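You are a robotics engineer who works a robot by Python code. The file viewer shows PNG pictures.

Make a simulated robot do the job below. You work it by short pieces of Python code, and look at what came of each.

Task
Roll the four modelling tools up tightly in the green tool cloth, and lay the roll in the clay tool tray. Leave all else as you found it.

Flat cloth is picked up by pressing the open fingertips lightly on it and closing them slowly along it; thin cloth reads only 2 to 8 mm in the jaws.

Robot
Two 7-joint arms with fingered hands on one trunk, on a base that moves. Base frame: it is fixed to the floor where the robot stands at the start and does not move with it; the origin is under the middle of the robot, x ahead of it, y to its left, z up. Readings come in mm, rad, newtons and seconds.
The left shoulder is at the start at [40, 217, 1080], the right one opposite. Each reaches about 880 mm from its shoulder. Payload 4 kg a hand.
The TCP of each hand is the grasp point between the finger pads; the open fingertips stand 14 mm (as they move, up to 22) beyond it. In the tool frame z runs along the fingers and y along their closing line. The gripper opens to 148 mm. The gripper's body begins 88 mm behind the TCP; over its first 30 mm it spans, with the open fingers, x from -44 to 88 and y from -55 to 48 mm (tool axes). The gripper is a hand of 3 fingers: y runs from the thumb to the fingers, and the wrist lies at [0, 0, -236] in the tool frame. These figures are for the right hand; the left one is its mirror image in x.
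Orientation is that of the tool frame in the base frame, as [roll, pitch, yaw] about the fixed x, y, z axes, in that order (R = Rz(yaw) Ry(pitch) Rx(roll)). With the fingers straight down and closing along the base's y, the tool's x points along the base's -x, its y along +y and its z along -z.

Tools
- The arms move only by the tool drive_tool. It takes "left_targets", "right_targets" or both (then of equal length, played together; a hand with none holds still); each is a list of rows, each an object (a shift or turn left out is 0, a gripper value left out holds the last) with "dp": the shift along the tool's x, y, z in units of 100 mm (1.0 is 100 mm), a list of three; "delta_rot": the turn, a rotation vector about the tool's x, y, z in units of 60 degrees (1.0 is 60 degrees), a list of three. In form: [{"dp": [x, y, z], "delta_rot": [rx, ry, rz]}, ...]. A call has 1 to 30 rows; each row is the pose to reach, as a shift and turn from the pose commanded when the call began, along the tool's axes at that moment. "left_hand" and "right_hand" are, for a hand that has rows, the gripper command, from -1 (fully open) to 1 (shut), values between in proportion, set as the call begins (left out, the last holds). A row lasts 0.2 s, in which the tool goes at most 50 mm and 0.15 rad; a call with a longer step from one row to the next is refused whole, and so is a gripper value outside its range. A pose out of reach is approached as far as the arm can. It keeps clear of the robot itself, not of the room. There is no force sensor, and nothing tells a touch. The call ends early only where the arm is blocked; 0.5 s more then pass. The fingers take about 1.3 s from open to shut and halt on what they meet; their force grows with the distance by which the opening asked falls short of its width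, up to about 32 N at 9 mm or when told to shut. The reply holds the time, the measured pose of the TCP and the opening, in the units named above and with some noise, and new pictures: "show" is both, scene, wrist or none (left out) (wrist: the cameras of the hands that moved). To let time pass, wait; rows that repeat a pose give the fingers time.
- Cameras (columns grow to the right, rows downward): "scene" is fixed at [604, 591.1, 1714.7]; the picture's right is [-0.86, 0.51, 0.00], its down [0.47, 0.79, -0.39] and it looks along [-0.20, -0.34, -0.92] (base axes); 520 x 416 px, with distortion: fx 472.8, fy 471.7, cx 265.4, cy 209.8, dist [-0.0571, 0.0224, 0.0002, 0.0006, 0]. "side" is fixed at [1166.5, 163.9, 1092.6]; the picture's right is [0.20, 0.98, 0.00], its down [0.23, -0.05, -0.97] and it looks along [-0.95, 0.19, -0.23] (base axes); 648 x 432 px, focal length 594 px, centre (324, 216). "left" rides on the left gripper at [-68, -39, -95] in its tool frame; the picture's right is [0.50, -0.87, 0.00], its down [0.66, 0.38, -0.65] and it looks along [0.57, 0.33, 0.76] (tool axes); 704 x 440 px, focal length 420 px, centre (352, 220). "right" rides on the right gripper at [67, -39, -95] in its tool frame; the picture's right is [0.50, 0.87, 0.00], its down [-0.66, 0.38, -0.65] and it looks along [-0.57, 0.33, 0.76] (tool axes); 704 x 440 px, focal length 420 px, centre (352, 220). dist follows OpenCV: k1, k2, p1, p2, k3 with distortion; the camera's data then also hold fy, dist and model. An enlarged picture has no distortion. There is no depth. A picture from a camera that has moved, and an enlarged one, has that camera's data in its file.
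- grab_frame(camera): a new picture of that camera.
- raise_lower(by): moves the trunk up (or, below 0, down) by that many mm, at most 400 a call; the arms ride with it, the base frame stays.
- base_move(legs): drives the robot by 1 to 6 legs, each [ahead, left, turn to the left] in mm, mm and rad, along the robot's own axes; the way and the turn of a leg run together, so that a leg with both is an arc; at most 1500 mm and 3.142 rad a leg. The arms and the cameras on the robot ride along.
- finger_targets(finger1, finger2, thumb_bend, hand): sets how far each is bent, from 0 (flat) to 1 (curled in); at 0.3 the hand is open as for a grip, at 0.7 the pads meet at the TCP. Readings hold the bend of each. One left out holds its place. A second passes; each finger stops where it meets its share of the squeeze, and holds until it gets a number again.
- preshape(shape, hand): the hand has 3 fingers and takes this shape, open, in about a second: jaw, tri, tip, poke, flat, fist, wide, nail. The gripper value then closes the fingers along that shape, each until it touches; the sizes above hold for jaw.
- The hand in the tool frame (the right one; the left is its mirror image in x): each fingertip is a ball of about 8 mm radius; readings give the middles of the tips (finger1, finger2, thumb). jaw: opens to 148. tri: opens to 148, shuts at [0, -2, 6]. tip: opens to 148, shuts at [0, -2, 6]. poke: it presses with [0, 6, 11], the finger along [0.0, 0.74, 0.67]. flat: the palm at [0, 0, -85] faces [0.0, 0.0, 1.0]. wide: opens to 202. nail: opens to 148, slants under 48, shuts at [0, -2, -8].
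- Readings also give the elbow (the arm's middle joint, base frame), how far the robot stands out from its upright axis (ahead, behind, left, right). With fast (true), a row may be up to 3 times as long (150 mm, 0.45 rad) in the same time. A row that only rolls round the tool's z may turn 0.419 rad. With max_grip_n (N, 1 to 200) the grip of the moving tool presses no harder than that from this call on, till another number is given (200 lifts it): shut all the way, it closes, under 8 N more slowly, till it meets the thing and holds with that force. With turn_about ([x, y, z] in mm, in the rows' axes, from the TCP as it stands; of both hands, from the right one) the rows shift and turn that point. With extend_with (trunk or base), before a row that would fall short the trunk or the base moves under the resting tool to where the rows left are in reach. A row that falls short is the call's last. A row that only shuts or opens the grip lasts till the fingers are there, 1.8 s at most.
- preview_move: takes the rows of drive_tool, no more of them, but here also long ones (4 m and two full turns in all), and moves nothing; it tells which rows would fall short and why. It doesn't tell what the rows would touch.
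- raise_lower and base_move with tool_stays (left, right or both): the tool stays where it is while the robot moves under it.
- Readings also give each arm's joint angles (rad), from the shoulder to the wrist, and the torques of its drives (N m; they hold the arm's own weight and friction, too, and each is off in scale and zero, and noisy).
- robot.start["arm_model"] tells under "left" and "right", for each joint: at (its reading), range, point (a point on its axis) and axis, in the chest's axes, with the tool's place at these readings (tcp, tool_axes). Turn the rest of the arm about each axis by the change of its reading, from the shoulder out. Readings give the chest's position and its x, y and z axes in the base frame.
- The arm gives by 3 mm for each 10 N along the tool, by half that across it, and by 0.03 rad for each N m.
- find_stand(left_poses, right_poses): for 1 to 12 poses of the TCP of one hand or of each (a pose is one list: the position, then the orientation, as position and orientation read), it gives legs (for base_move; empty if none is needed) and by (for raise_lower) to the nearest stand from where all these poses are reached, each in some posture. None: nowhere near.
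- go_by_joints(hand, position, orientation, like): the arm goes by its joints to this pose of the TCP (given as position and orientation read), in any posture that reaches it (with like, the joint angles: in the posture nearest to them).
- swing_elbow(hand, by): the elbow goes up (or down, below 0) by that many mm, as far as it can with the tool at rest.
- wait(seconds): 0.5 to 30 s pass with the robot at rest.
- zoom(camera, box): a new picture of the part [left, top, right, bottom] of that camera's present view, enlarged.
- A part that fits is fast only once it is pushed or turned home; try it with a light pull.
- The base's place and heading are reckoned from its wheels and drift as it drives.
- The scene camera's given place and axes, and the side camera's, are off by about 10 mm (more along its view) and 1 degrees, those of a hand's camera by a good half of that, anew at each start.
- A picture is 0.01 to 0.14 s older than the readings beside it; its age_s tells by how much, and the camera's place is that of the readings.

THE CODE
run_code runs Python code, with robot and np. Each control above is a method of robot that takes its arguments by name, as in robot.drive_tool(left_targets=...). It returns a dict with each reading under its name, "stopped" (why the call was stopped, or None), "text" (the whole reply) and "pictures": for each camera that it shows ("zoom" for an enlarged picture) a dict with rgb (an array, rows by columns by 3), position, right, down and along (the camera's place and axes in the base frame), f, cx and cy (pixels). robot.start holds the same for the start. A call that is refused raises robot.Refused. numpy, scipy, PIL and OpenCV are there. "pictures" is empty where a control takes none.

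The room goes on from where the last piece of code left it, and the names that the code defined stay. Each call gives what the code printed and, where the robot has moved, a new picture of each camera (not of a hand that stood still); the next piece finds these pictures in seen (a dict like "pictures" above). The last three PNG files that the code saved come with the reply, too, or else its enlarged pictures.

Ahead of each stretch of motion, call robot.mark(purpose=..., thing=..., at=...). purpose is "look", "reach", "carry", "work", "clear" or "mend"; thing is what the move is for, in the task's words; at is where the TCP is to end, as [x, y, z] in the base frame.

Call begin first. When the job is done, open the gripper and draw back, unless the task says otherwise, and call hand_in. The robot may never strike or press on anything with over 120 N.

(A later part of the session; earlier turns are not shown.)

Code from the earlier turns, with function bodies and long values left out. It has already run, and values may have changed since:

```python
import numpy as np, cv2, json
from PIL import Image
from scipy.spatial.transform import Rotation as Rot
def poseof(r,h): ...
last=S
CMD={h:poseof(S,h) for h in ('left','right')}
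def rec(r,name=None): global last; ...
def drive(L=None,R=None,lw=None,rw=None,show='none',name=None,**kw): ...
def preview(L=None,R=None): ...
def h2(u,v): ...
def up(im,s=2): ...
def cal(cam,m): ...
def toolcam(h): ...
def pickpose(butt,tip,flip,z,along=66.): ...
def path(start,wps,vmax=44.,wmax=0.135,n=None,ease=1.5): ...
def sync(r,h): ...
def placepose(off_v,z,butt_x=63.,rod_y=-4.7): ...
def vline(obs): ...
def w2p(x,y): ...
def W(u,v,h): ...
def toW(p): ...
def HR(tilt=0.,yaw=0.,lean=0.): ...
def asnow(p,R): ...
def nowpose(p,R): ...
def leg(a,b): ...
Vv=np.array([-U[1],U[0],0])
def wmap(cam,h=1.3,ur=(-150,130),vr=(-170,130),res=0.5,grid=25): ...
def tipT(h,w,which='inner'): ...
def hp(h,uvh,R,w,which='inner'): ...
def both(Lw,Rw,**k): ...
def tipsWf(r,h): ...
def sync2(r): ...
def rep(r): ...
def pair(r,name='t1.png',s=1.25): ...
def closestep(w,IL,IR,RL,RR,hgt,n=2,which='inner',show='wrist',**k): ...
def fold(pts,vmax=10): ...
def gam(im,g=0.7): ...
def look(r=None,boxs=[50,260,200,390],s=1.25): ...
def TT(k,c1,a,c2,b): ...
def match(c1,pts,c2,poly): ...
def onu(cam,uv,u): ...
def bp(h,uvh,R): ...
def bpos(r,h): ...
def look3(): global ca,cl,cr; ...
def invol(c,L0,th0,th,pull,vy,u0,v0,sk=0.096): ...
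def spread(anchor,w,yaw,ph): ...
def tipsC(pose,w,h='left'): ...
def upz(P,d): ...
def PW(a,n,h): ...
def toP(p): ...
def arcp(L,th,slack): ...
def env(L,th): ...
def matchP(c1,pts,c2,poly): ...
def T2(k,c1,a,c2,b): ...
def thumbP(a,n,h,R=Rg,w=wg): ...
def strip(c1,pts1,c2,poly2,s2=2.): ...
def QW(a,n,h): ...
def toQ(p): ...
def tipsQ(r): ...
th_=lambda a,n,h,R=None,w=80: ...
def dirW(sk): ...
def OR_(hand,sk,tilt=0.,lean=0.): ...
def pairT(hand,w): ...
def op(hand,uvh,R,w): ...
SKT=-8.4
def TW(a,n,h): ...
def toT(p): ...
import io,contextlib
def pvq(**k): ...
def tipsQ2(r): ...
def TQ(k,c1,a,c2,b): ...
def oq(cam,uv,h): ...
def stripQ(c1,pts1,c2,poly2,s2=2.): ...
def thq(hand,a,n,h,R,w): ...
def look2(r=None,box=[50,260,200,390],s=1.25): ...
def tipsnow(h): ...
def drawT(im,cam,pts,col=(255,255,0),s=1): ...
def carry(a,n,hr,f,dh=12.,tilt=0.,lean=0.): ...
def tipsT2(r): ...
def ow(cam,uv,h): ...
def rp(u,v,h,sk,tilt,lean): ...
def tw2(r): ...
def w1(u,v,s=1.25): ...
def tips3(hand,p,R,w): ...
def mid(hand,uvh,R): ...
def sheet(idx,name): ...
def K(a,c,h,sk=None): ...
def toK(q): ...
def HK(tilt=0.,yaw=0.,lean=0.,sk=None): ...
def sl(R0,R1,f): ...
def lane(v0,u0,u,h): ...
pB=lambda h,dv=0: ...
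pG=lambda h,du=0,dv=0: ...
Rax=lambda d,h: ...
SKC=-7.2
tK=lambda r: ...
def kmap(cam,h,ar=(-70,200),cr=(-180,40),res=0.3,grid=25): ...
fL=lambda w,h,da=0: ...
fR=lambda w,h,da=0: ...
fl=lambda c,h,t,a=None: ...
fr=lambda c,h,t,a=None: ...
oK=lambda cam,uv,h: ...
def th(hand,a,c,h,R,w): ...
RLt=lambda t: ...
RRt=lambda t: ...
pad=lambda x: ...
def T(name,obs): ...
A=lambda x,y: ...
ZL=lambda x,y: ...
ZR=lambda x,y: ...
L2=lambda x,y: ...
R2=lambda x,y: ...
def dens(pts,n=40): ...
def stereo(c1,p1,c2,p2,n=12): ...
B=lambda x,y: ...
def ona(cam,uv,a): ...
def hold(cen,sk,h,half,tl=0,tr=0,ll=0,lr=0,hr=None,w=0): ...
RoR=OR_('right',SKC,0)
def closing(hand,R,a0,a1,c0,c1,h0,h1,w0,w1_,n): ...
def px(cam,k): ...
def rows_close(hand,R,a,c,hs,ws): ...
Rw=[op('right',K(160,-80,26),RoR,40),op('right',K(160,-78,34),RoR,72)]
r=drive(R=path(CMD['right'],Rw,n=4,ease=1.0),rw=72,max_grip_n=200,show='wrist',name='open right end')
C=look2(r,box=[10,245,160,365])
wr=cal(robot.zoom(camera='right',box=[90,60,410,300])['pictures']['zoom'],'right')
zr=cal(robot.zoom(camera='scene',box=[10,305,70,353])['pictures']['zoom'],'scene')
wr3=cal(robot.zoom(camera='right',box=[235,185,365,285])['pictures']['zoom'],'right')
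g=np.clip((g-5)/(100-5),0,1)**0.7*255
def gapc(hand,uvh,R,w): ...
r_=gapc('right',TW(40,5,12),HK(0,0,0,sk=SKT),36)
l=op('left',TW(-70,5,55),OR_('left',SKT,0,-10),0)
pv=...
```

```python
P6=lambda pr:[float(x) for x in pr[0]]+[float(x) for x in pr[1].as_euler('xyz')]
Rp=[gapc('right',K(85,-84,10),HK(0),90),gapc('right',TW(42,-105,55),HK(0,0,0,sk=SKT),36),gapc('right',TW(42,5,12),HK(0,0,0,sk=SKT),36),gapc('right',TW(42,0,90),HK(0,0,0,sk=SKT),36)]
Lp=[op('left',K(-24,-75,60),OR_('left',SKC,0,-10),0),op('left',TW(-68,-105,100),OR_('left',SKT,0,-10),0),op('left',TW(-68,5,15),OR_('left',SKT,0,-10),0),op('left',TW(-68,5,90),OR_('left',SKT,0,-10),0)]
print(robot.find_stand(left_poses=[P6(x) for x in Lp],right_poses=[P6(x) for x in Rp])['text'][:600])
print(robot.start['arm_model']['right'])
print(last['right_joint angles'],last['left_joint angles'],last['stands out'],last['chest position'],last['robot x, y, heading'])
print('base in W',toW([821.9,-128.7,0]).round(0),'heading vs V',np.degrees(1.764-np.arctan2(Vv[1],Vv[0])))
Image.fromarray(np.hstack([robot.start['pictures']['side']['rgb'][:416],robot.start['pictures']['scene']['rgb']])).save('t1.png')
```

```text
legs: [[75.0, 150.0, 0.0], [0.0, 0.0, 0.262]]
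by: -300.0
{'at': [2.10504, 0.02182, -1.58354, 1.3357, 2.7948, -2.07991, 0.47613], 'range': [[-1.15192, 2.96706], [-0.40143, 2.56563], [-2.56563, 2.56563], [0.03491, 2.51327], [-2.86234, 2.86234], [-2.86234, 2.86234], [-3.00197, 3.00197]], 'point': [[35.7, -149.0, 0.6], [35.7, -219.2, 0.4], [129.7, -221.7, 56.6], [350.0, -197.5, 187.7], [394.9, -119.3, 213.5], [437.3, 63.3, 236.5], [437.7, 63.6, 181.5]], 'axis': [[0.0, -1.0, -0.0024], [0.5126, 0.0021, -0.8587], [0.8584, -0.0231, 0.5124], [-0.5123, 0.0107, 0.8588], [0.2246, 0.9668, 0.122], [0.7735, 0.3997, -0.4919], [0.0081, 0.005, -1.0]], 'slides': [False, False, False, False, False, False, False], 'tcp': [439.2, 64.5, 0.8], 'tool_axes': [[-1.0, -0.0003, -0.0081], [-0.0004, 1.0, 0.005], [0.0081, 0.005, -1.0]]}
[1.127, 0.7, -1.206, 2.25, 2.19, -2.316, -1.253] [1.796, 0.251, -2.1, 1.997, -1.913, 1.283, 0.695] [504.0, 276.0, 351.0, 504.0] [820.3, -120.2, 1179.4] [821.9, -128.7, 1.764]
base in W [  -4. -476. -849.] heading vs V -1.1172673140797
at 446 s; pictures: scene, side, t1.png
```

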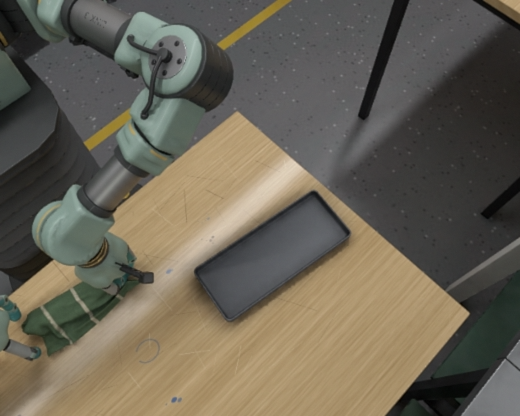

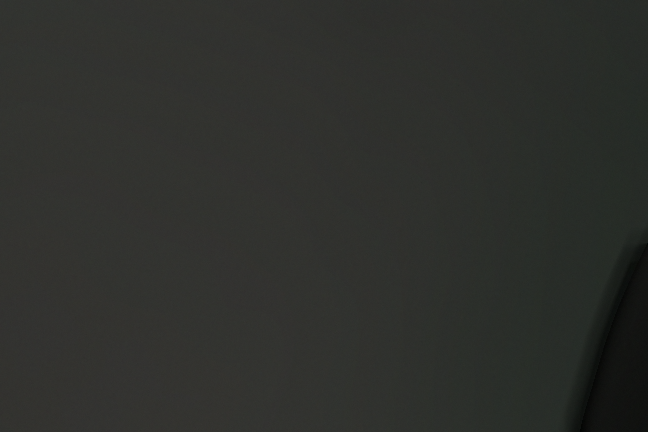

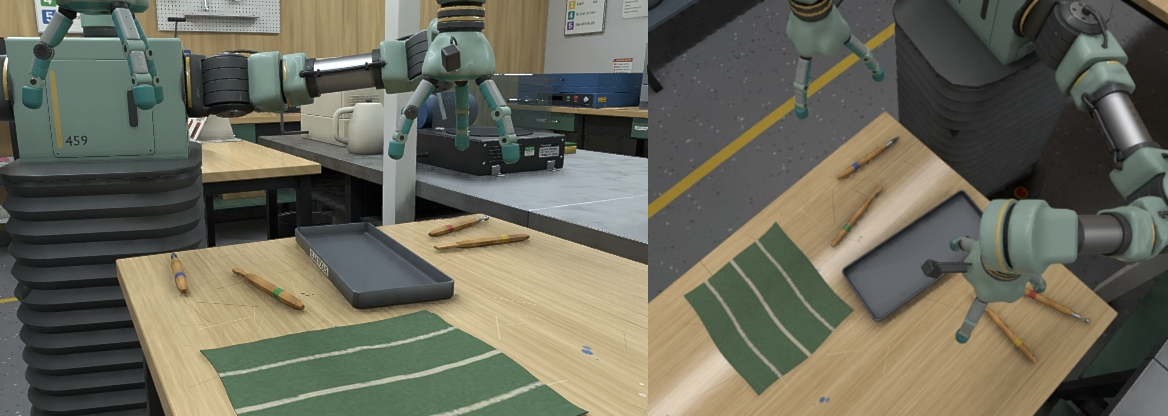

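```python
BX=np.array([821.9,-128.7,0])
def eqv(pr,th,left=0.,ahead=0.):
    hd=1.764; d=ahead*np.array([np.cos(hd),np.sin(hd),0])+left*np.array([-np.sin(hd),np.cos(hd),0])
    Rz=Rot.from_euler('z',-np.radians(th)); return BX+Rz.apply(pr[0]-BX-d),Rz*pr[1]
for th,lf in ((10,0),(15,0),(20,0),(25,0),(15,50),(0,150),(0,200)):
    out=[]
    for (n_,h_) in ((-105,55),(8,12),(0,90)):
        r_=gapc('right',TW(42,n_,h_),HK(0,0,0,sk=SKT),36); l=op('left',TW(-68,n_,min(h_+45,100)),OR_('left',SKT,0,-10),0)
        s=pvq(**both([eqv(l,th,lf)],[eqv(r_,th,lf)],vmax=44.)); out.append('ok' if s.startswith('every') else s[:120])
    r_=gapc('right',K(85,-84,10),HK(0),90); l=op('left',K(-24,-75,60),OR_('left',SKC,0,-10),0)
    s=pvq(**both([eqv(l,th,lf)],[eqv(r_,th,lf)],vmax=44.)); out.append('pick ok' if s.startswith('every') else s[:120])
    print(th,lf,out)
```

```text
10 0 ['ok', 'right hand would fall short: row 10, 11 (row 10: joint 2 at its end (1 is at the shoulder); short by 11.0 mm and 0.017 r', 'right hand would fall short: row 11 (row 11: joint 2 at its end (1 is at the shoulder); short by 14.0 mm and 0.017 rad; ', 'pick ok']
15 0 ['ok', 'ok', 'ok', 'pick ok']
20 0 ['ok', 'left hand would fall short: row 9 (row 9: the arm is stretched; short by 5.0 mm and 0.0 rad; no clear posture reaches th', 'ok', 'pick ok']
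25 0 ['ok', 'left hand would fall short: row 8, 9 (row 8: the arm is stretched; short by 11.0 mm and 0.017 rad; no clear posture reac', 'left hand would fall short: row 8, 9 (row 8: the arm is stretched; short by 5.0 mm and 0.0 rad; no clear posture reaches', 'pick ok']
15 50 ['ok', 'ok', 'ok', 'pick ok']
0 150 ['ok', 'ok', 'ok', 'pick ok']
0 200 ['ok', 'ok', 'ok', 'pick ok']
at 446 s; pictures: scene, side
```

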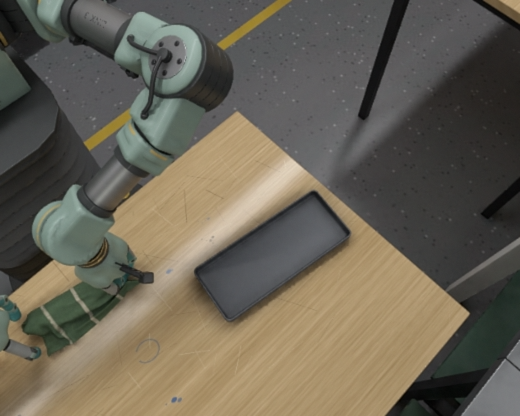

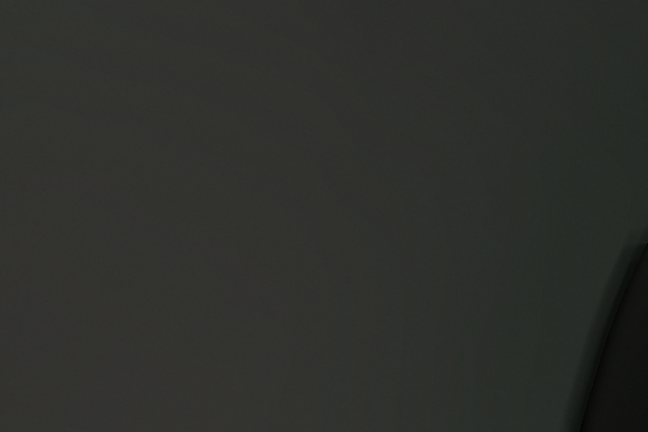

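```python
# landmarks on the table before the base moves (to check the drift afterwards)
pre={k:cal(robot.grab_frame(camera=k)['pictures'][k],k) for k in ('left','right')}
p_before={h:np.array(last[h+'_position']) for h in ('left','right')}
robot.mark(purpose='carry',thing='the roll: turn toward the clay tool tray',at=CMD['left'][0].tolist())
r=rec(robot.base_move(legs=[[0,40,0.262]],tool_stays='both'),'base turn to tray')
print(r['stopped'],r['robot x, y, heading'],r['time_s'])
for h in ('left','right'): print(h,np.array(r[h+'_position'])-p_before[h],np.array(r[h+'_position'])-CMD[h][0],(poseof(r,h)[1]*CMD[h][1].inv()).as_rotvec().round(3))
print(tK(r),r['left_bend'],r['right_joint angles'],r['left_joint angles'])
C=look2(box=[10,245,160,365])
Image.fromarray(np.vstack([np.hstack([wmap(pre['right'],0,(100,300),(-190,0),0.4),wmap(C['right'],0,(100,300),(-190,0),0.4)]),np.hstack([wmap(pre['left'],0,(-150,50),(-190,0),0.4),wmap(C['left'],0,(-150,50),(-190,0),0.4)])])).save('t3.png')
```

```text
None [785.4, -138.7, 2.022] 449.1
left [ 3.1 -0.2  1.2] [ 3.1 -0.4  0.3] [-0. -0. -0.]
right [ 2.7  0.2 -1.1] [ 1.3  1.9 -1.5] [0. 0. 0.]
{'left': [[-36.7, -74.6, 15.0], [-23.4, -85.6, 14.6], [-27.2, -69.0, 15.5]], 'right': [[226.9, -76.3, 32.7], [161.5, -114.2, 32.4], [161.3, -37.9, 33.0]]} [0.7, 0.67, 0.7] [0.892, 1.155, -0.976, 2.443, 2.122, -2.162, -1.358] [1.751, -0.117, -2.009, 1.674, -1.81, 1.337, 0.452]
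at 449 s; pictures: scene, side, t1.png, t2.png, t3.png
```

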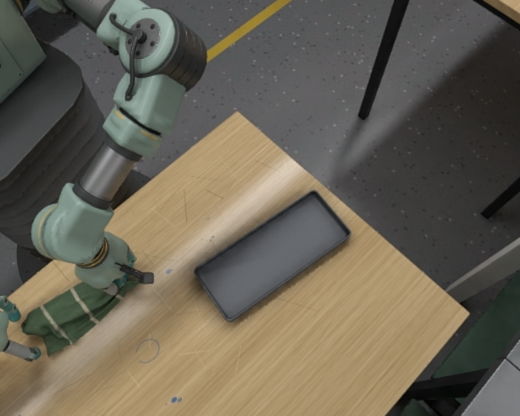

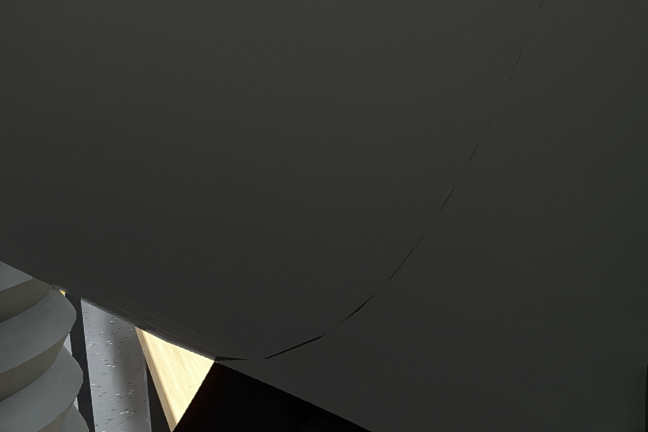

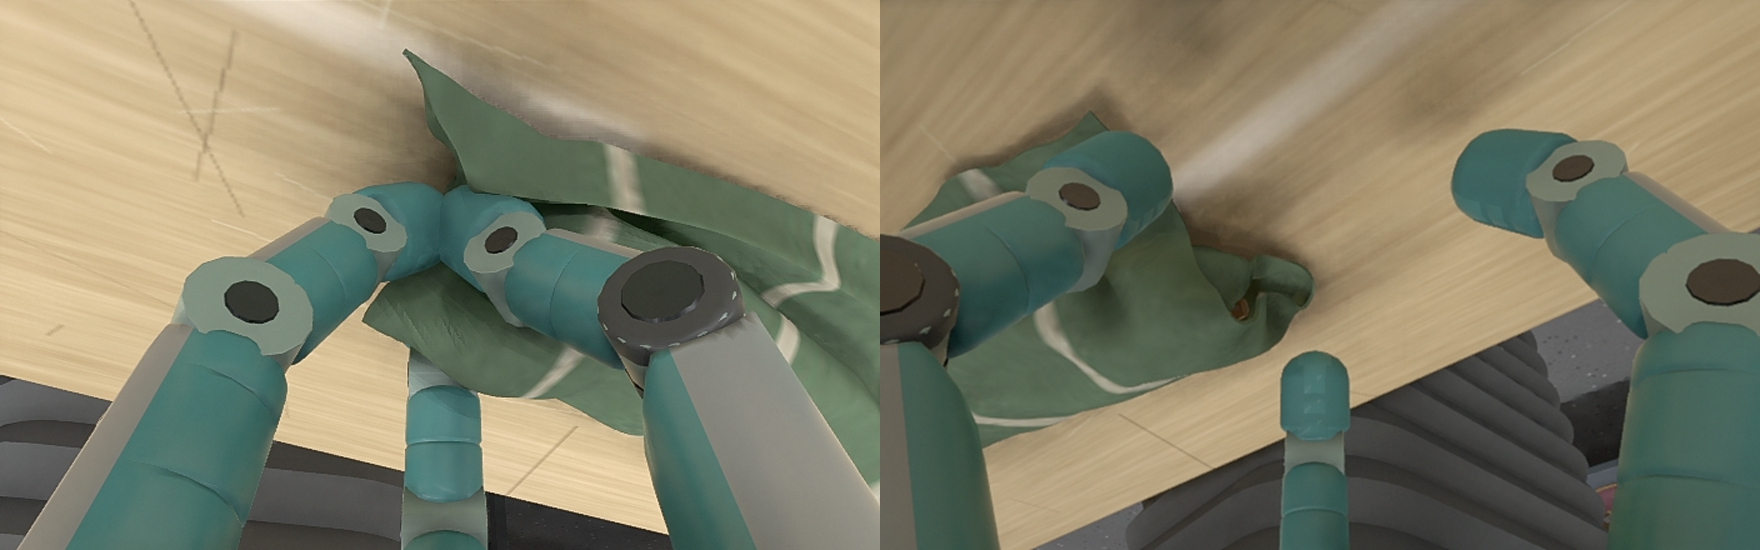

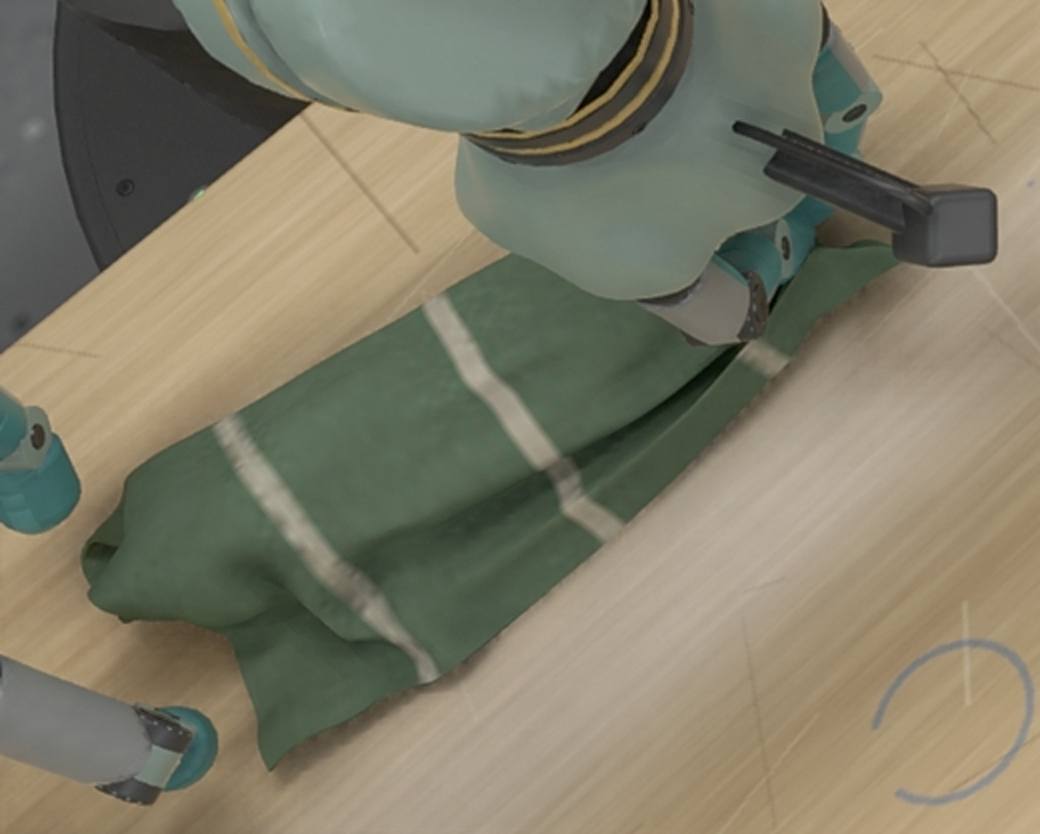

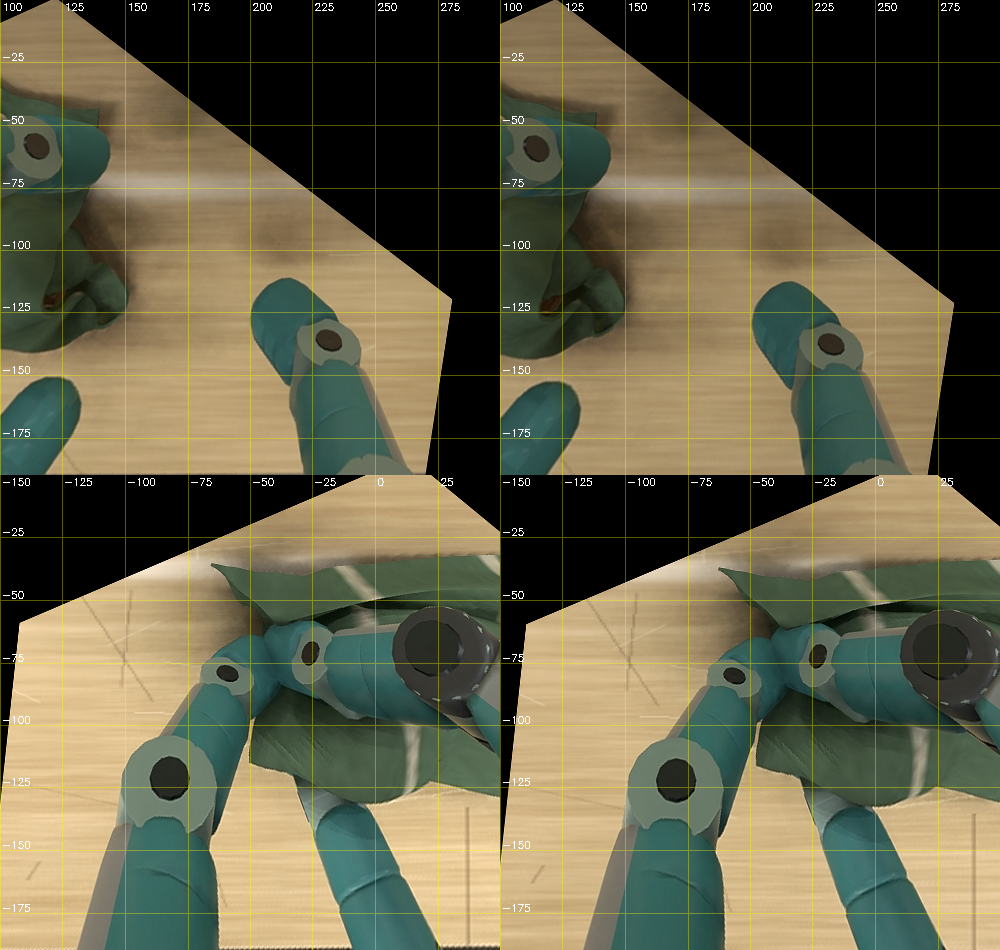

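```python
wC=104
RC=HK(0,-3)
Lw=[op('left',K(-26.5,-74,36),OR_('left',SKC,0,1),0),op('left',K(-22,-75,63),OR_('left',SKC,0,0),0)]
Rw=[gapc('right',K(160,-80,39),HK(0,8),wC),gapc('right',K(95,-81,39),RC,wC),gapc('right',K(84,-81,24),RC,wC)]
n=10
mv=dict(L=path(CMD['left'],Lw,n=n),R=path(CMD['right'],Rw,n=n,vmax=25.))
for p,R in mv['R']: print([toK(t).round(0).tolist() for t in tips3('right',p,R,wC)])
s=pvq(**mv); print(s)
```

```text
[[242.0, -82.0, 35.0], [150.0, -131.0, 35.0], [153.0, -27.0, 35.0]]
[[238.0, -93.0, 36.0], [143.0, -133.0, 36.0], [156.0, -30.0, 36.0]]
[[232.0, -103.0, 38.0], [133.0, -134.0, 38.0], [156.0, -33.0, 38.0]]
[[223.0, -113.0, 39.0], [121.0, -133.0, 39.0], [155.0, -35.0, 39.0]]
[[209.0, -120.0, 39.0], [106.0, -131.0, 39.0], [148.0, -36.0, 39.0]]
[[189.0, -123.0, 39.0], [85.0, -129.0, 39.0], [132.0, -36.0, 39.0]]
[[169.0, -126.0, 39.0], [65.0, -127.0, 39.0], [116.0, -36.0, 39.0]]
[[149.0, -128.0, 39.0], [45.0, -124.0, 39.0], [101.0, -36.0, 39.0]]
[[136.0, -129.0, 30.0], [32.0, -123.0, 30.0], [89.0, -36.0, 30.0]]
[[134.0, -129.0, 24.0], [30.0, -123.0, 24.0], [86.0, -36.0, 24.0]]
every row is in reach
at 449 s; pictures: scene, side
```

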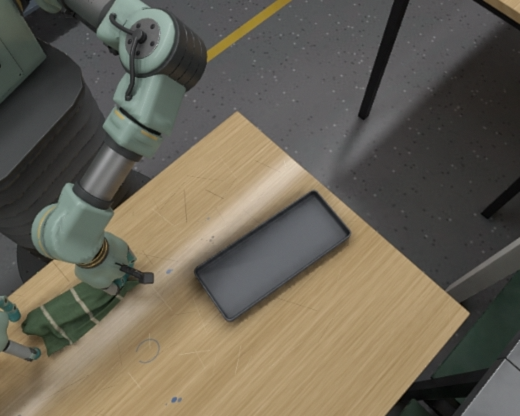

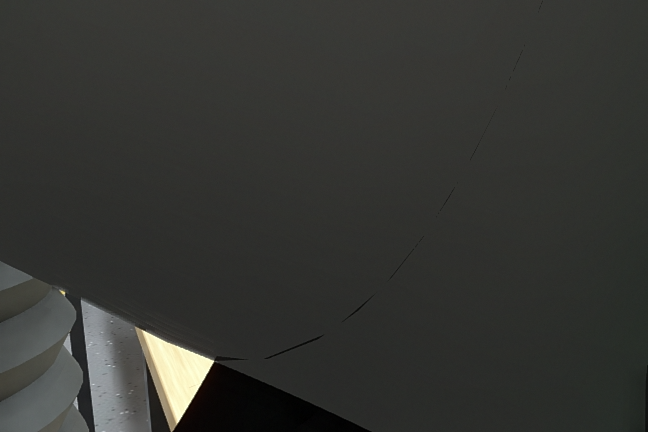

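```python
RC=HK(0,-5)
Rw=[gapc('right',K(160,-81,39),HK(0,8),wC),gapc('right',K(95,-82,39),RC,wC),gapc('right',K(84,-82,24),RC,wC)]
mv=dict(L=path(CMD['left'],Lw,n=n),R=path(CMD['right'],Rw,n=n,vmax=25.))
robot.mark(purpose='reach',thing='middle of the roll, from below',at=Rw[-1][0].tolist())
r=drive(**mv,rw=wC,show='wrist',name='left end up, right astride')
print(tK(r),r['left_grip_width'],r['right_grip_width'],r['left_bend'],r['time_s'])
C=look2(r,box=[10,245,160,365])
```

```text
{'left': [[-29.4, -75.9, 59.6], [-17.7, -86.4, 59.6], [-21.5, -69.8, 60.5]], 'right': [[133.7, -129.7, 22.5], [30.0, -121.4, 22.6], [89.4, -35.9, 22.3]]} 0.3 101.0 [0.7, 0.67, 0.7] 451.8
at 452 s; pictures: scene, right, left, side, t1.png, t2.png
```

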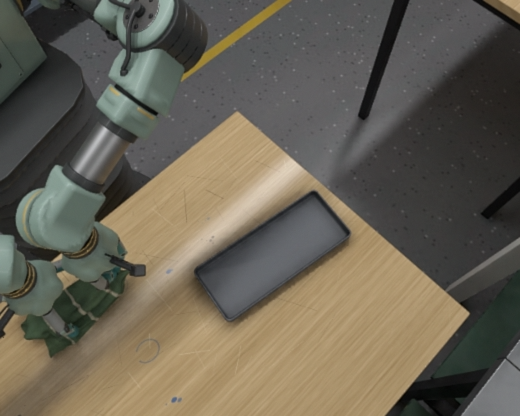

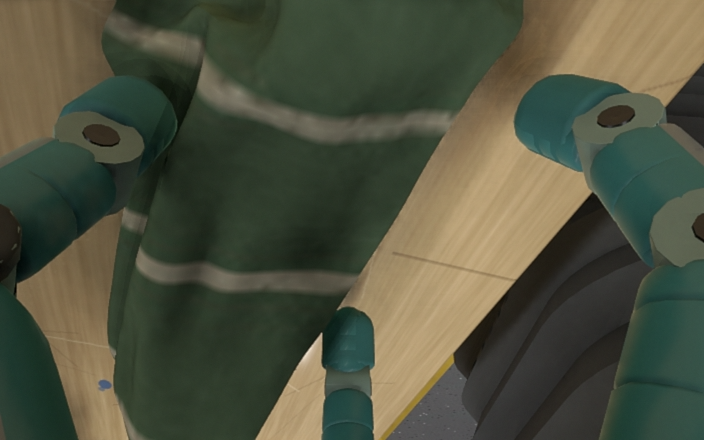

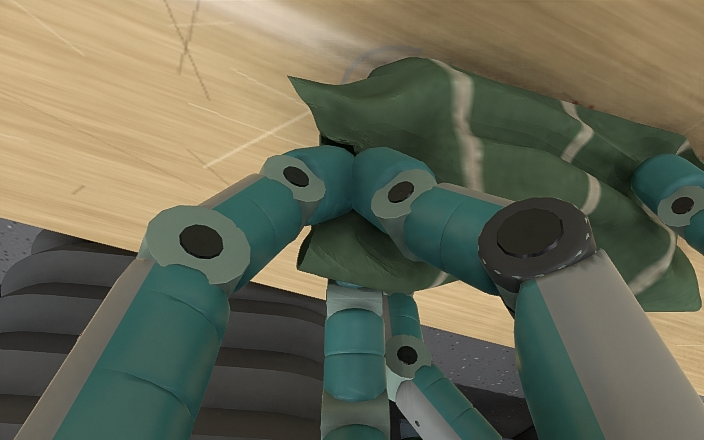

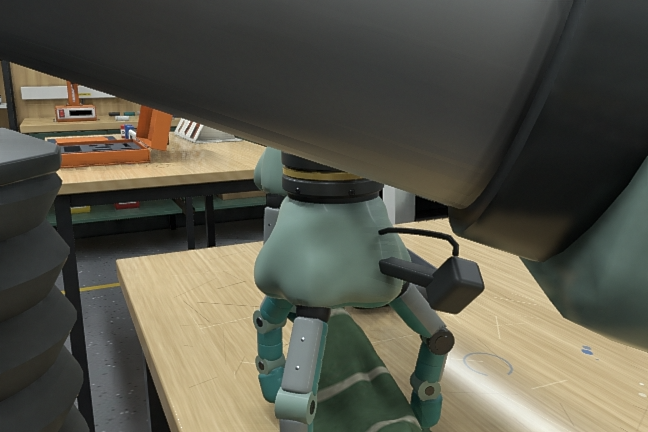

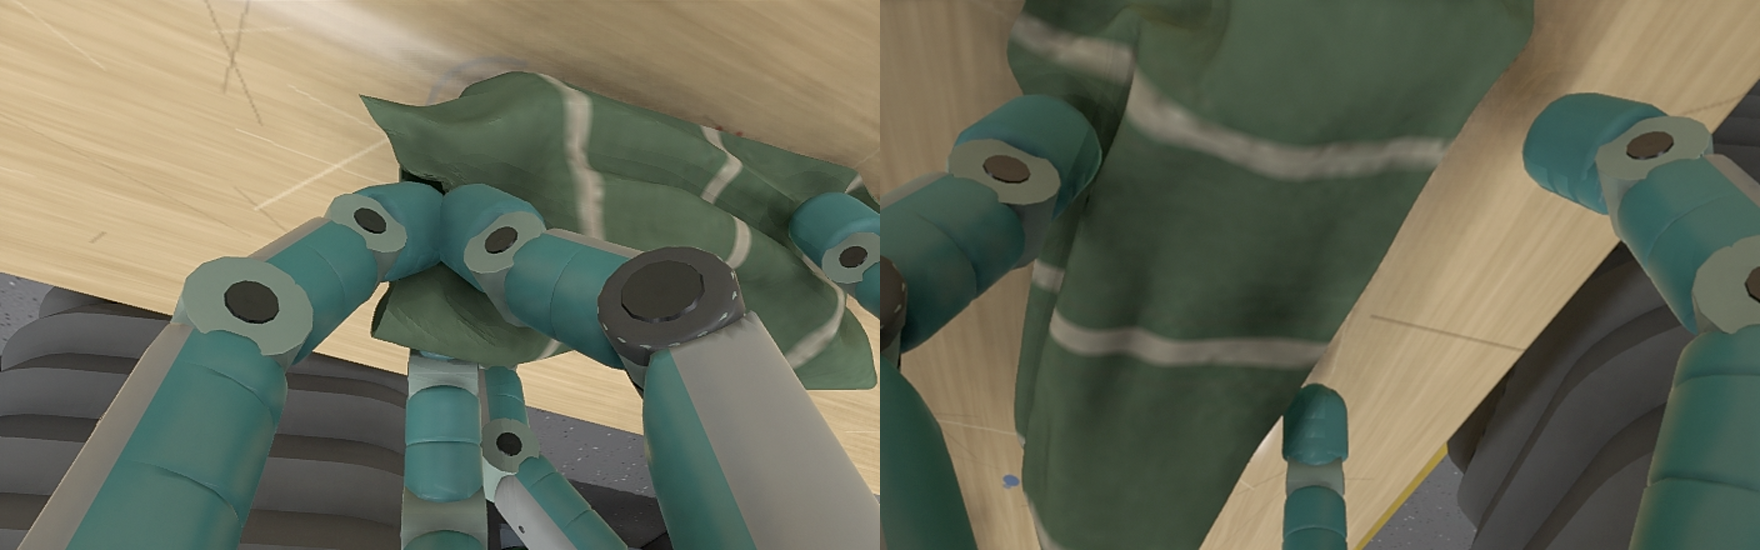

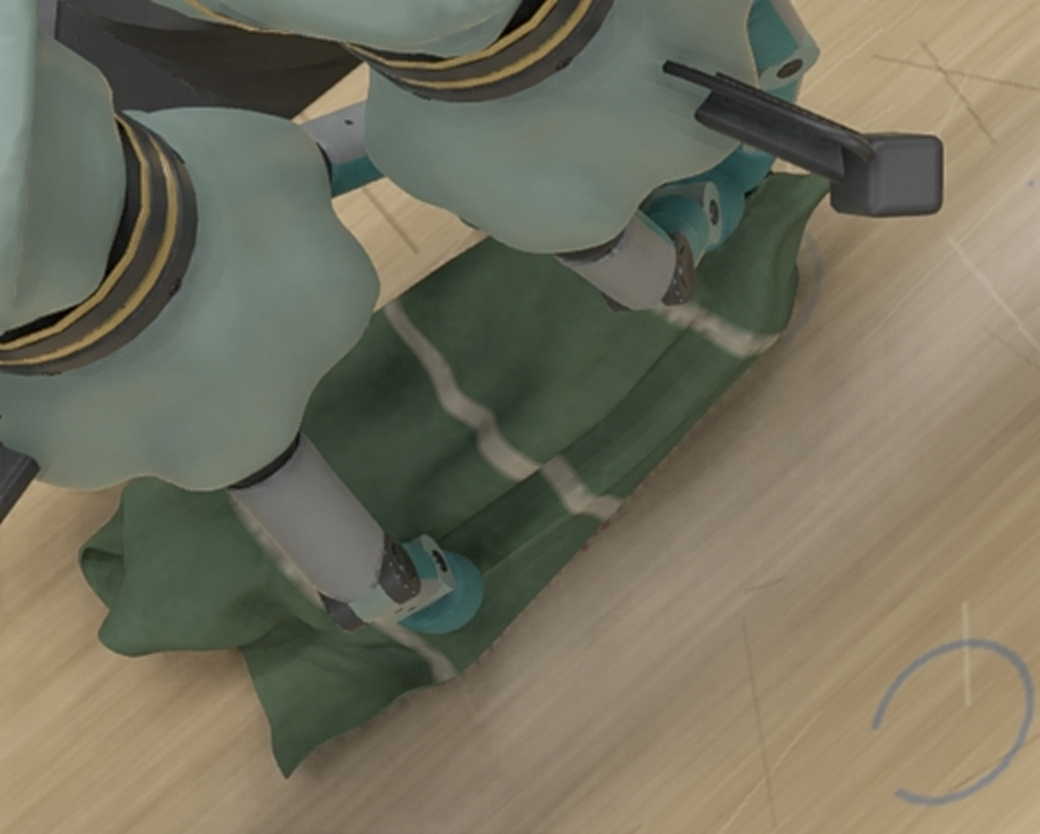

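```python
zs=cal(robot.zoom(camera='side',box=[250,295,455,432])['pictures']['zoom'],'side')
Image.fromarray(up(gam(zs['rgb'],.55),2)).save('t1.png')
print('mid'); stereo(C['right'],[w1(1322-880,355),w1(1260-880,352),w1(1180-880,350),w1(1120-880,345),w1(1070-880,338),w1(1055-880,318)],C['scene'],[h2(385,295),h2(420,350),h2(455,400),h2(482,420),h2(495,452),h2(530,470)],n=10)
print('s3'); stereo(C['right'],[w1(1445-880,150),w1(1380-880,158),w1(1300-880,160),w1(1230-880,140),w1(1160-880,115),w1(1135-880,88)],C['left'],[w1(790,365),w1(820,340),w1(838,315),w1(835,290)],n=8)
print('s1 L'); stereo(C['left'],[w1(592,235),w1(590,190),w1(577,150),w1(577,105),w1(545,78)],C['scene'],[h2(665,308),h2(700,322),h2(745,345),h2(775,340)],n=7)
```

```text
mid
   [  62.4 -108.    28.5] 0.0
   [ 61.8 -99.5  30.6] 0.1
   [ 61.2 -91.5  32.5] 0.1
   [ 60.5 -83.9  34.4] 0.1
   [ 59.7 -76.7  36.2] 0.0
   [ 59.  -69.7  37.7] 0.1
   [ 56.8 -63.1  37.7] 0.0
   [ 56.1 -56.4  38.5] 0.1
   [ 56.5 -50.2  40.1] 0.1
   [ 53.3 -43.7  33.3] 0.0
s3
   [129.4 -89.9  33.1] 11.1
   [125.1 -85.9  34.2] 8.2
   [121.  -81.6  35.4] 5.1
   [117.3 -77.2  37. ] 1.9
   [115.6 -71.1  37.3] 0.0
   [114.7 -63.4  36.9] 0.0
   [113.3 -55.6  35. ] 0.0
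   [111.8 -47.9  26.4] 0.0
s1 L
   [ -0.9 -49.8  64.9] 2.8
   [  0.6 -51.   54.9] 0.2
   [ -1.8 -48.1  48.9] 0.0
   [ -3.8 -46.2  40.4] 0.0
   [ -6.6 -41.6  36.1] 0.0
   [ -8.3 -40.3  26.1] 0.0
   [-12.3 -41.6  15.5] 0.0
at 452 s; pictures: t1.png
```

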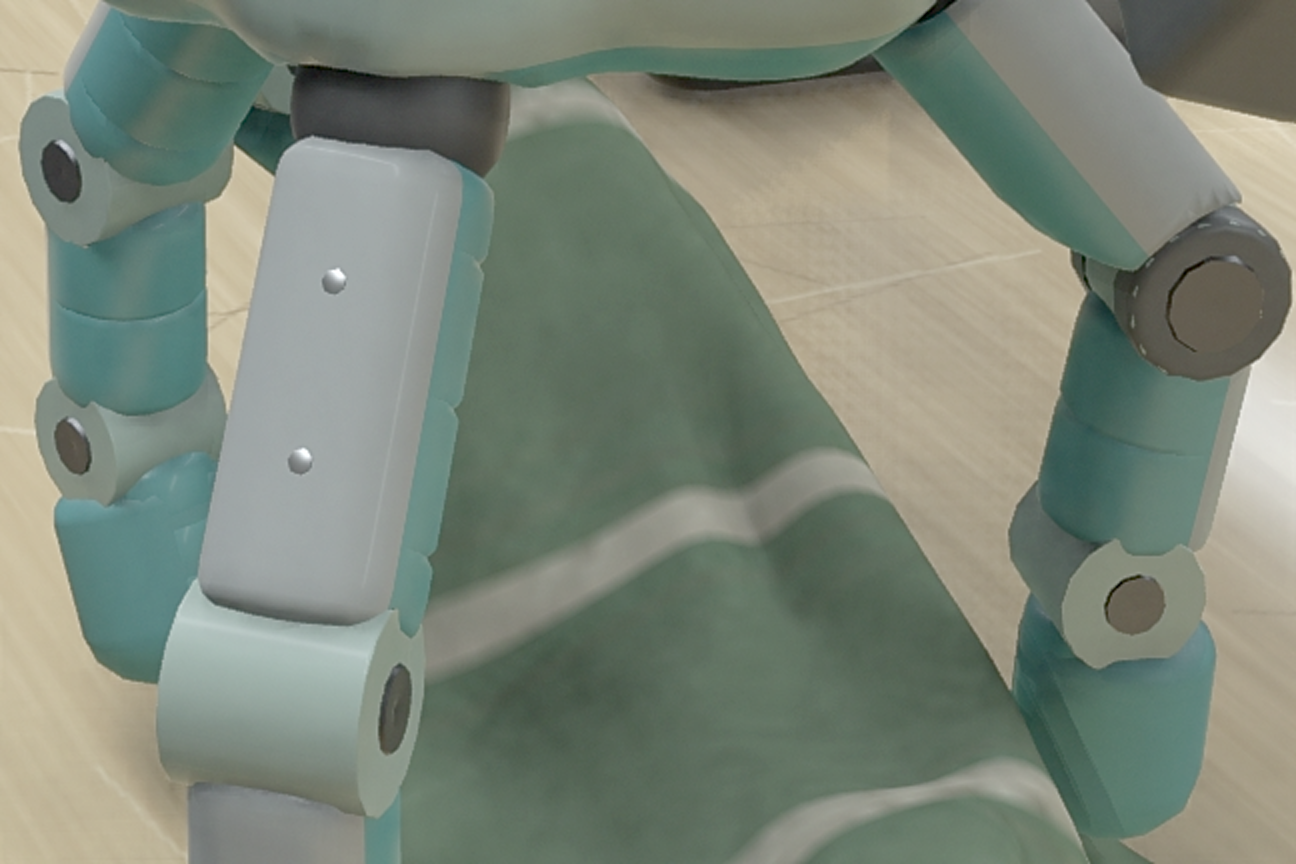

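```python
mv=dict(L=path(CMD['left'],[op('left',K(-20,-78,77),OR_('left',SKC,0,0),0)],n=4),R=path(CMD['right'],[gapc('right',K(81,-81,10.3),RC,wC)],n=4))
r=drive(**mv,name='right down astride')
print(tK(r),r['left_bend'])
N=10
Rr=[]
for k in range(1,N+1):
    f=min(1,k/9); w_=wC+(44-wC)*f
    Rr.append(gapc('right',K(81,-81-8*f,9.3),RC,w_))
r=drive(R=Rr,rw=52,max_grip_n=9,show='both',name='cradle close')
print(tK(r),r['left_grip_width'],r['right_grip_width'],r['left_bend'],r['right_bend'],r['time_s'])
C=look2(r,box=[10,245,160,365])
zs=cal(robot.zoom(camera='side',box=[250,295,455,432])['pictures']['zoom'],'side')
Image.fromarray(up(gam(zs['rgb'],.55),1.6)).save('t3.png')
```

```text
{'left': [[-26.9, -80.1, 74.5], [-15.2, -90.6, 74.4], [-19.0, -74.1, 75.3]], 'right': [[130.5, -128.1, 10.6], [26.9, -119.8, 10.6], [86.2, -34.3, 10.4]]} [0.7, 0.67, 0.7]
{'left': [[-26.9, -79.5, 74.5], [-15.1, -90.0, 74.4], [-18.9, -73.5, 75.3]], 'right': [[104.7, -111.7, 9.4], [57.9, -108.1, 11.0], [84.3, -66.6, 11.1]]} 0.3 42.6 [0.7, 0.67, 0.7] [0.6, 0.6, 0.58] 455.6
at 456 s; pictures: scene, right, left, side, t1.png, t2.png, t3.png
```

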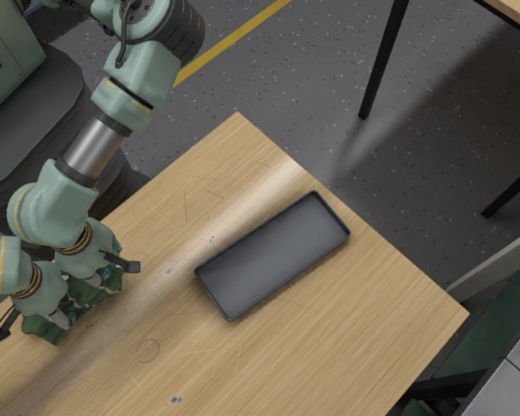

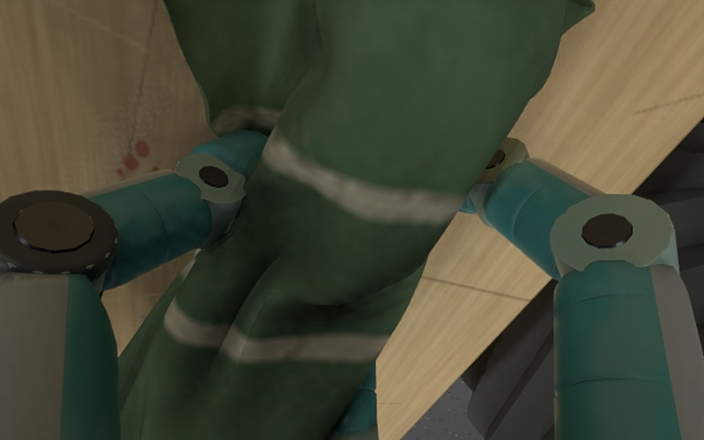

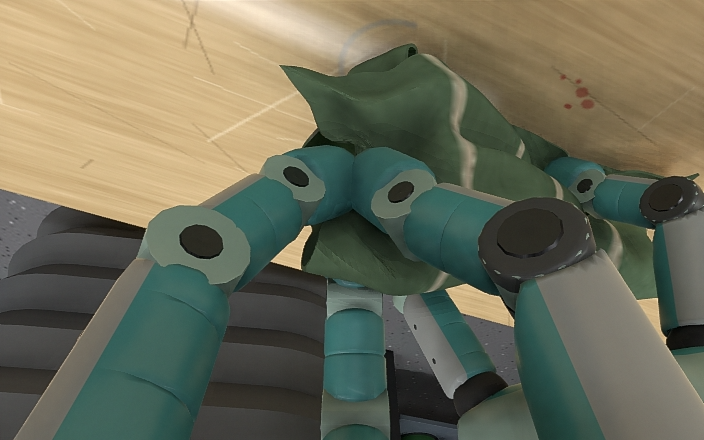

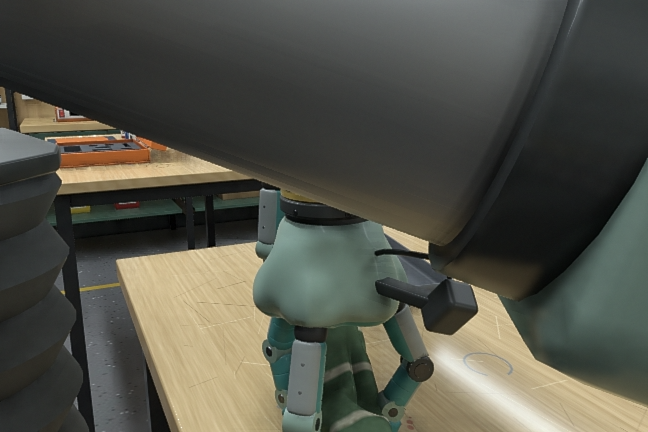

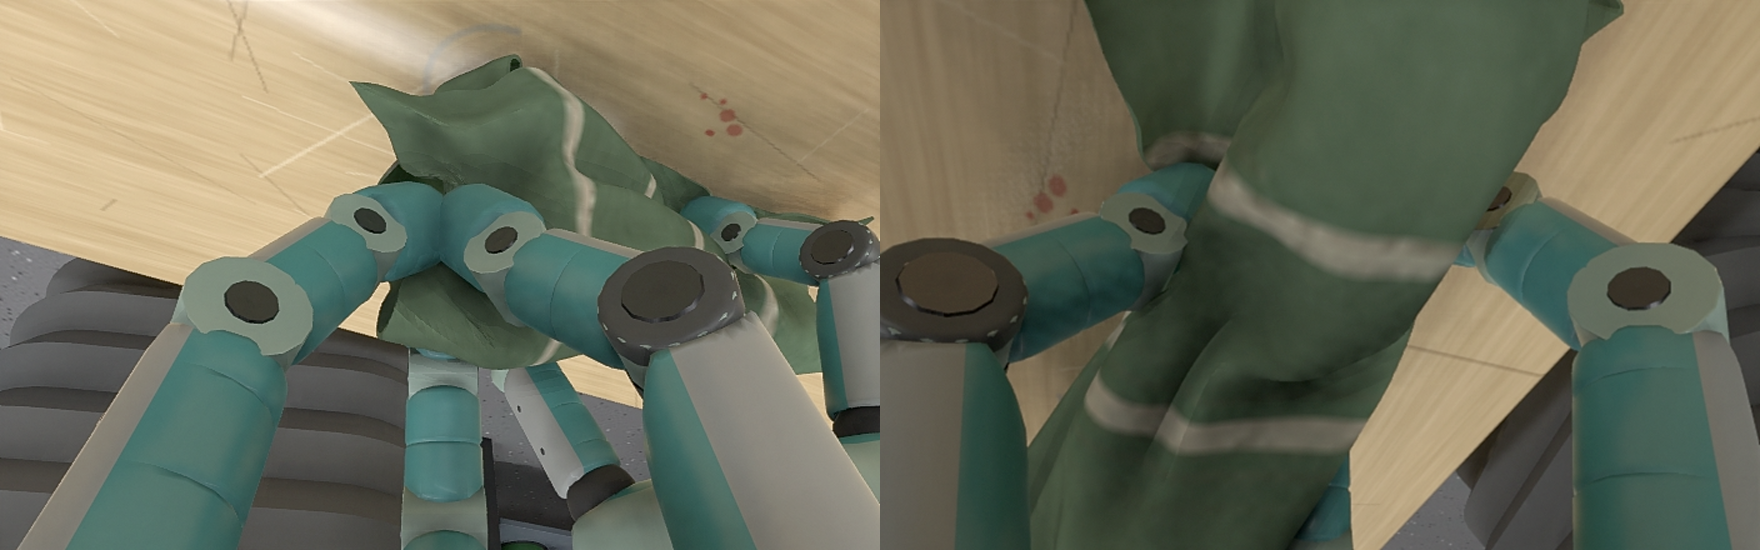

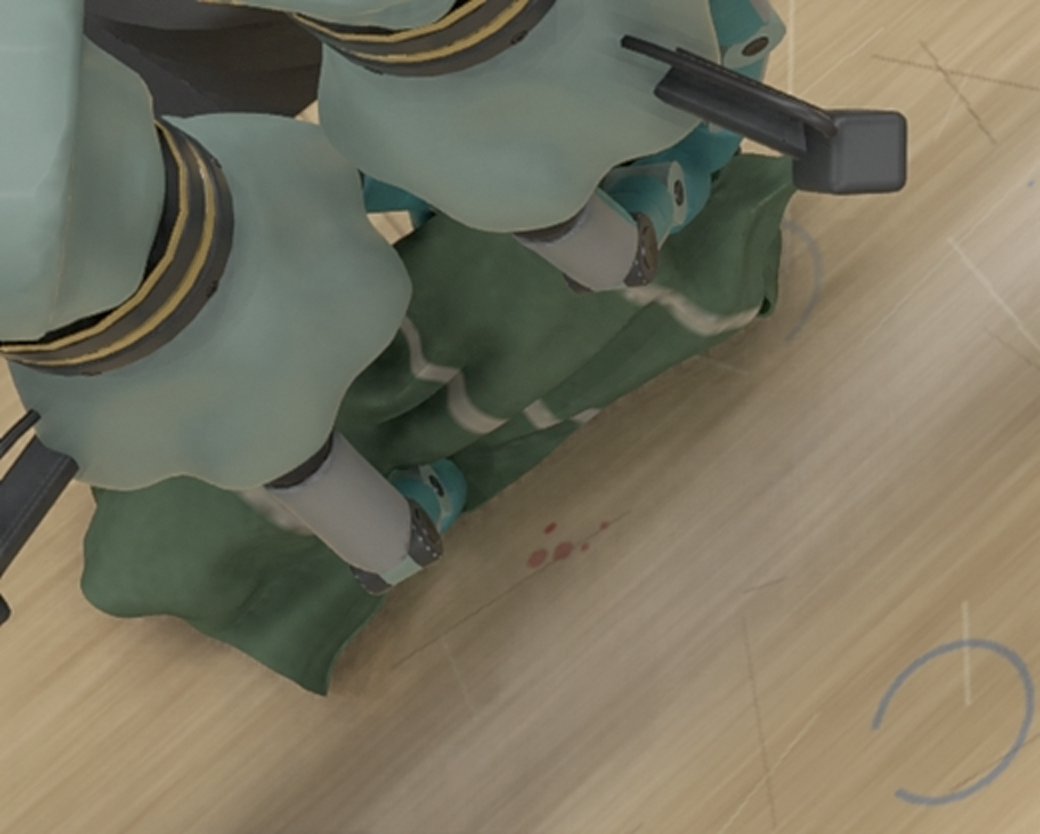

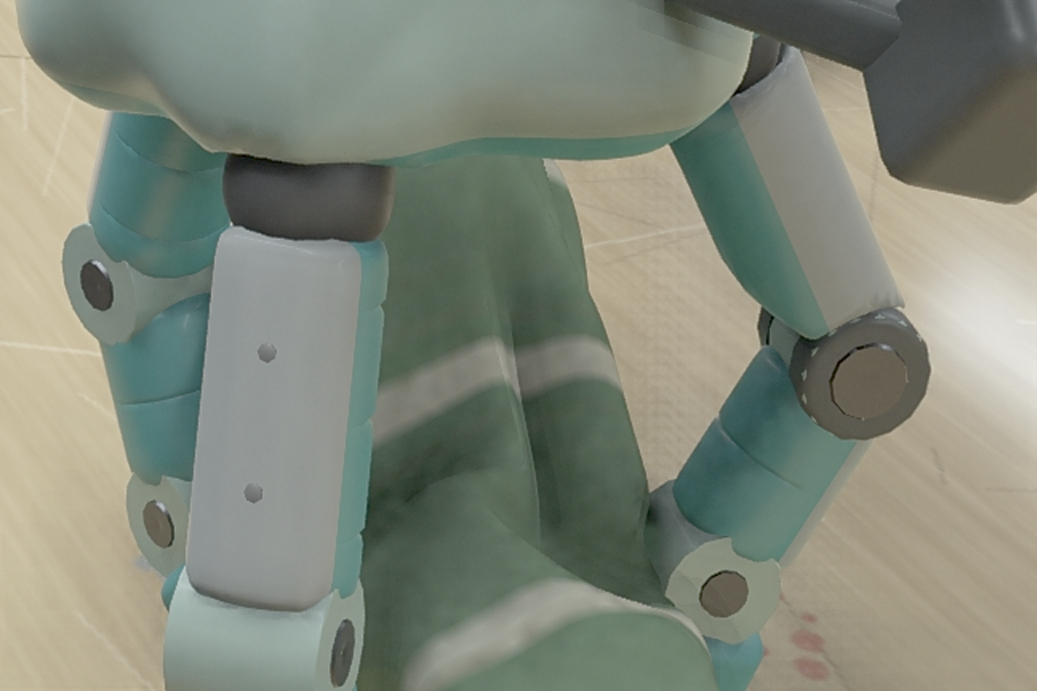

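```python
Lp_=op('left',K(-20,-79,105),OR_('left',SKC,0,0),0); Rp_=gapc('right',K(81,-89,40),RC,36)
L=[CMD['left']]+path(CMD['left'],[Lp_],n=6); Rr=[gapc('right',K(81,-89,9.5),RC,38)]; Rr+=path(Rr[0],[Rp_],n=6)
robot.mark(purpose='carry',thing='the roll',at=Rp_[0].tolist())
r=drive(L=L,R=Rr,rw=43,show='both',name='lift roll 3')
print(tK(r),r['left_grip_width'],r['right_grip_width'],r['left_bend'],r['right_bend'],r['time_s'])
C=look2(r,box=[0,235,150,355])
zs=cal(robot.zoom(camera='side',box=[250,280,478,432])['pictures']['zoom'],'side')
Image.fromarray(up(gam(zs['rgb'],.55),1.6)).save('t3.png')
```

```text
{'left': [[-27.0, -82.1, 102.2], [-15.3, -92.6, 102.2], [-19.1, -76.0, 103.0]], 'right': [[106.3, -109.5, 39.8], [54.3, -105.9, 39.8], [84.2, -64.4, 40.1]]} 0.3 41.8 [0.7, 0.67, 0.7] [0.58, 0.59, 0.59] 457.5
at 457 s; pictures: scene, right, left, side, t1.png, t2.png, t3.png
```

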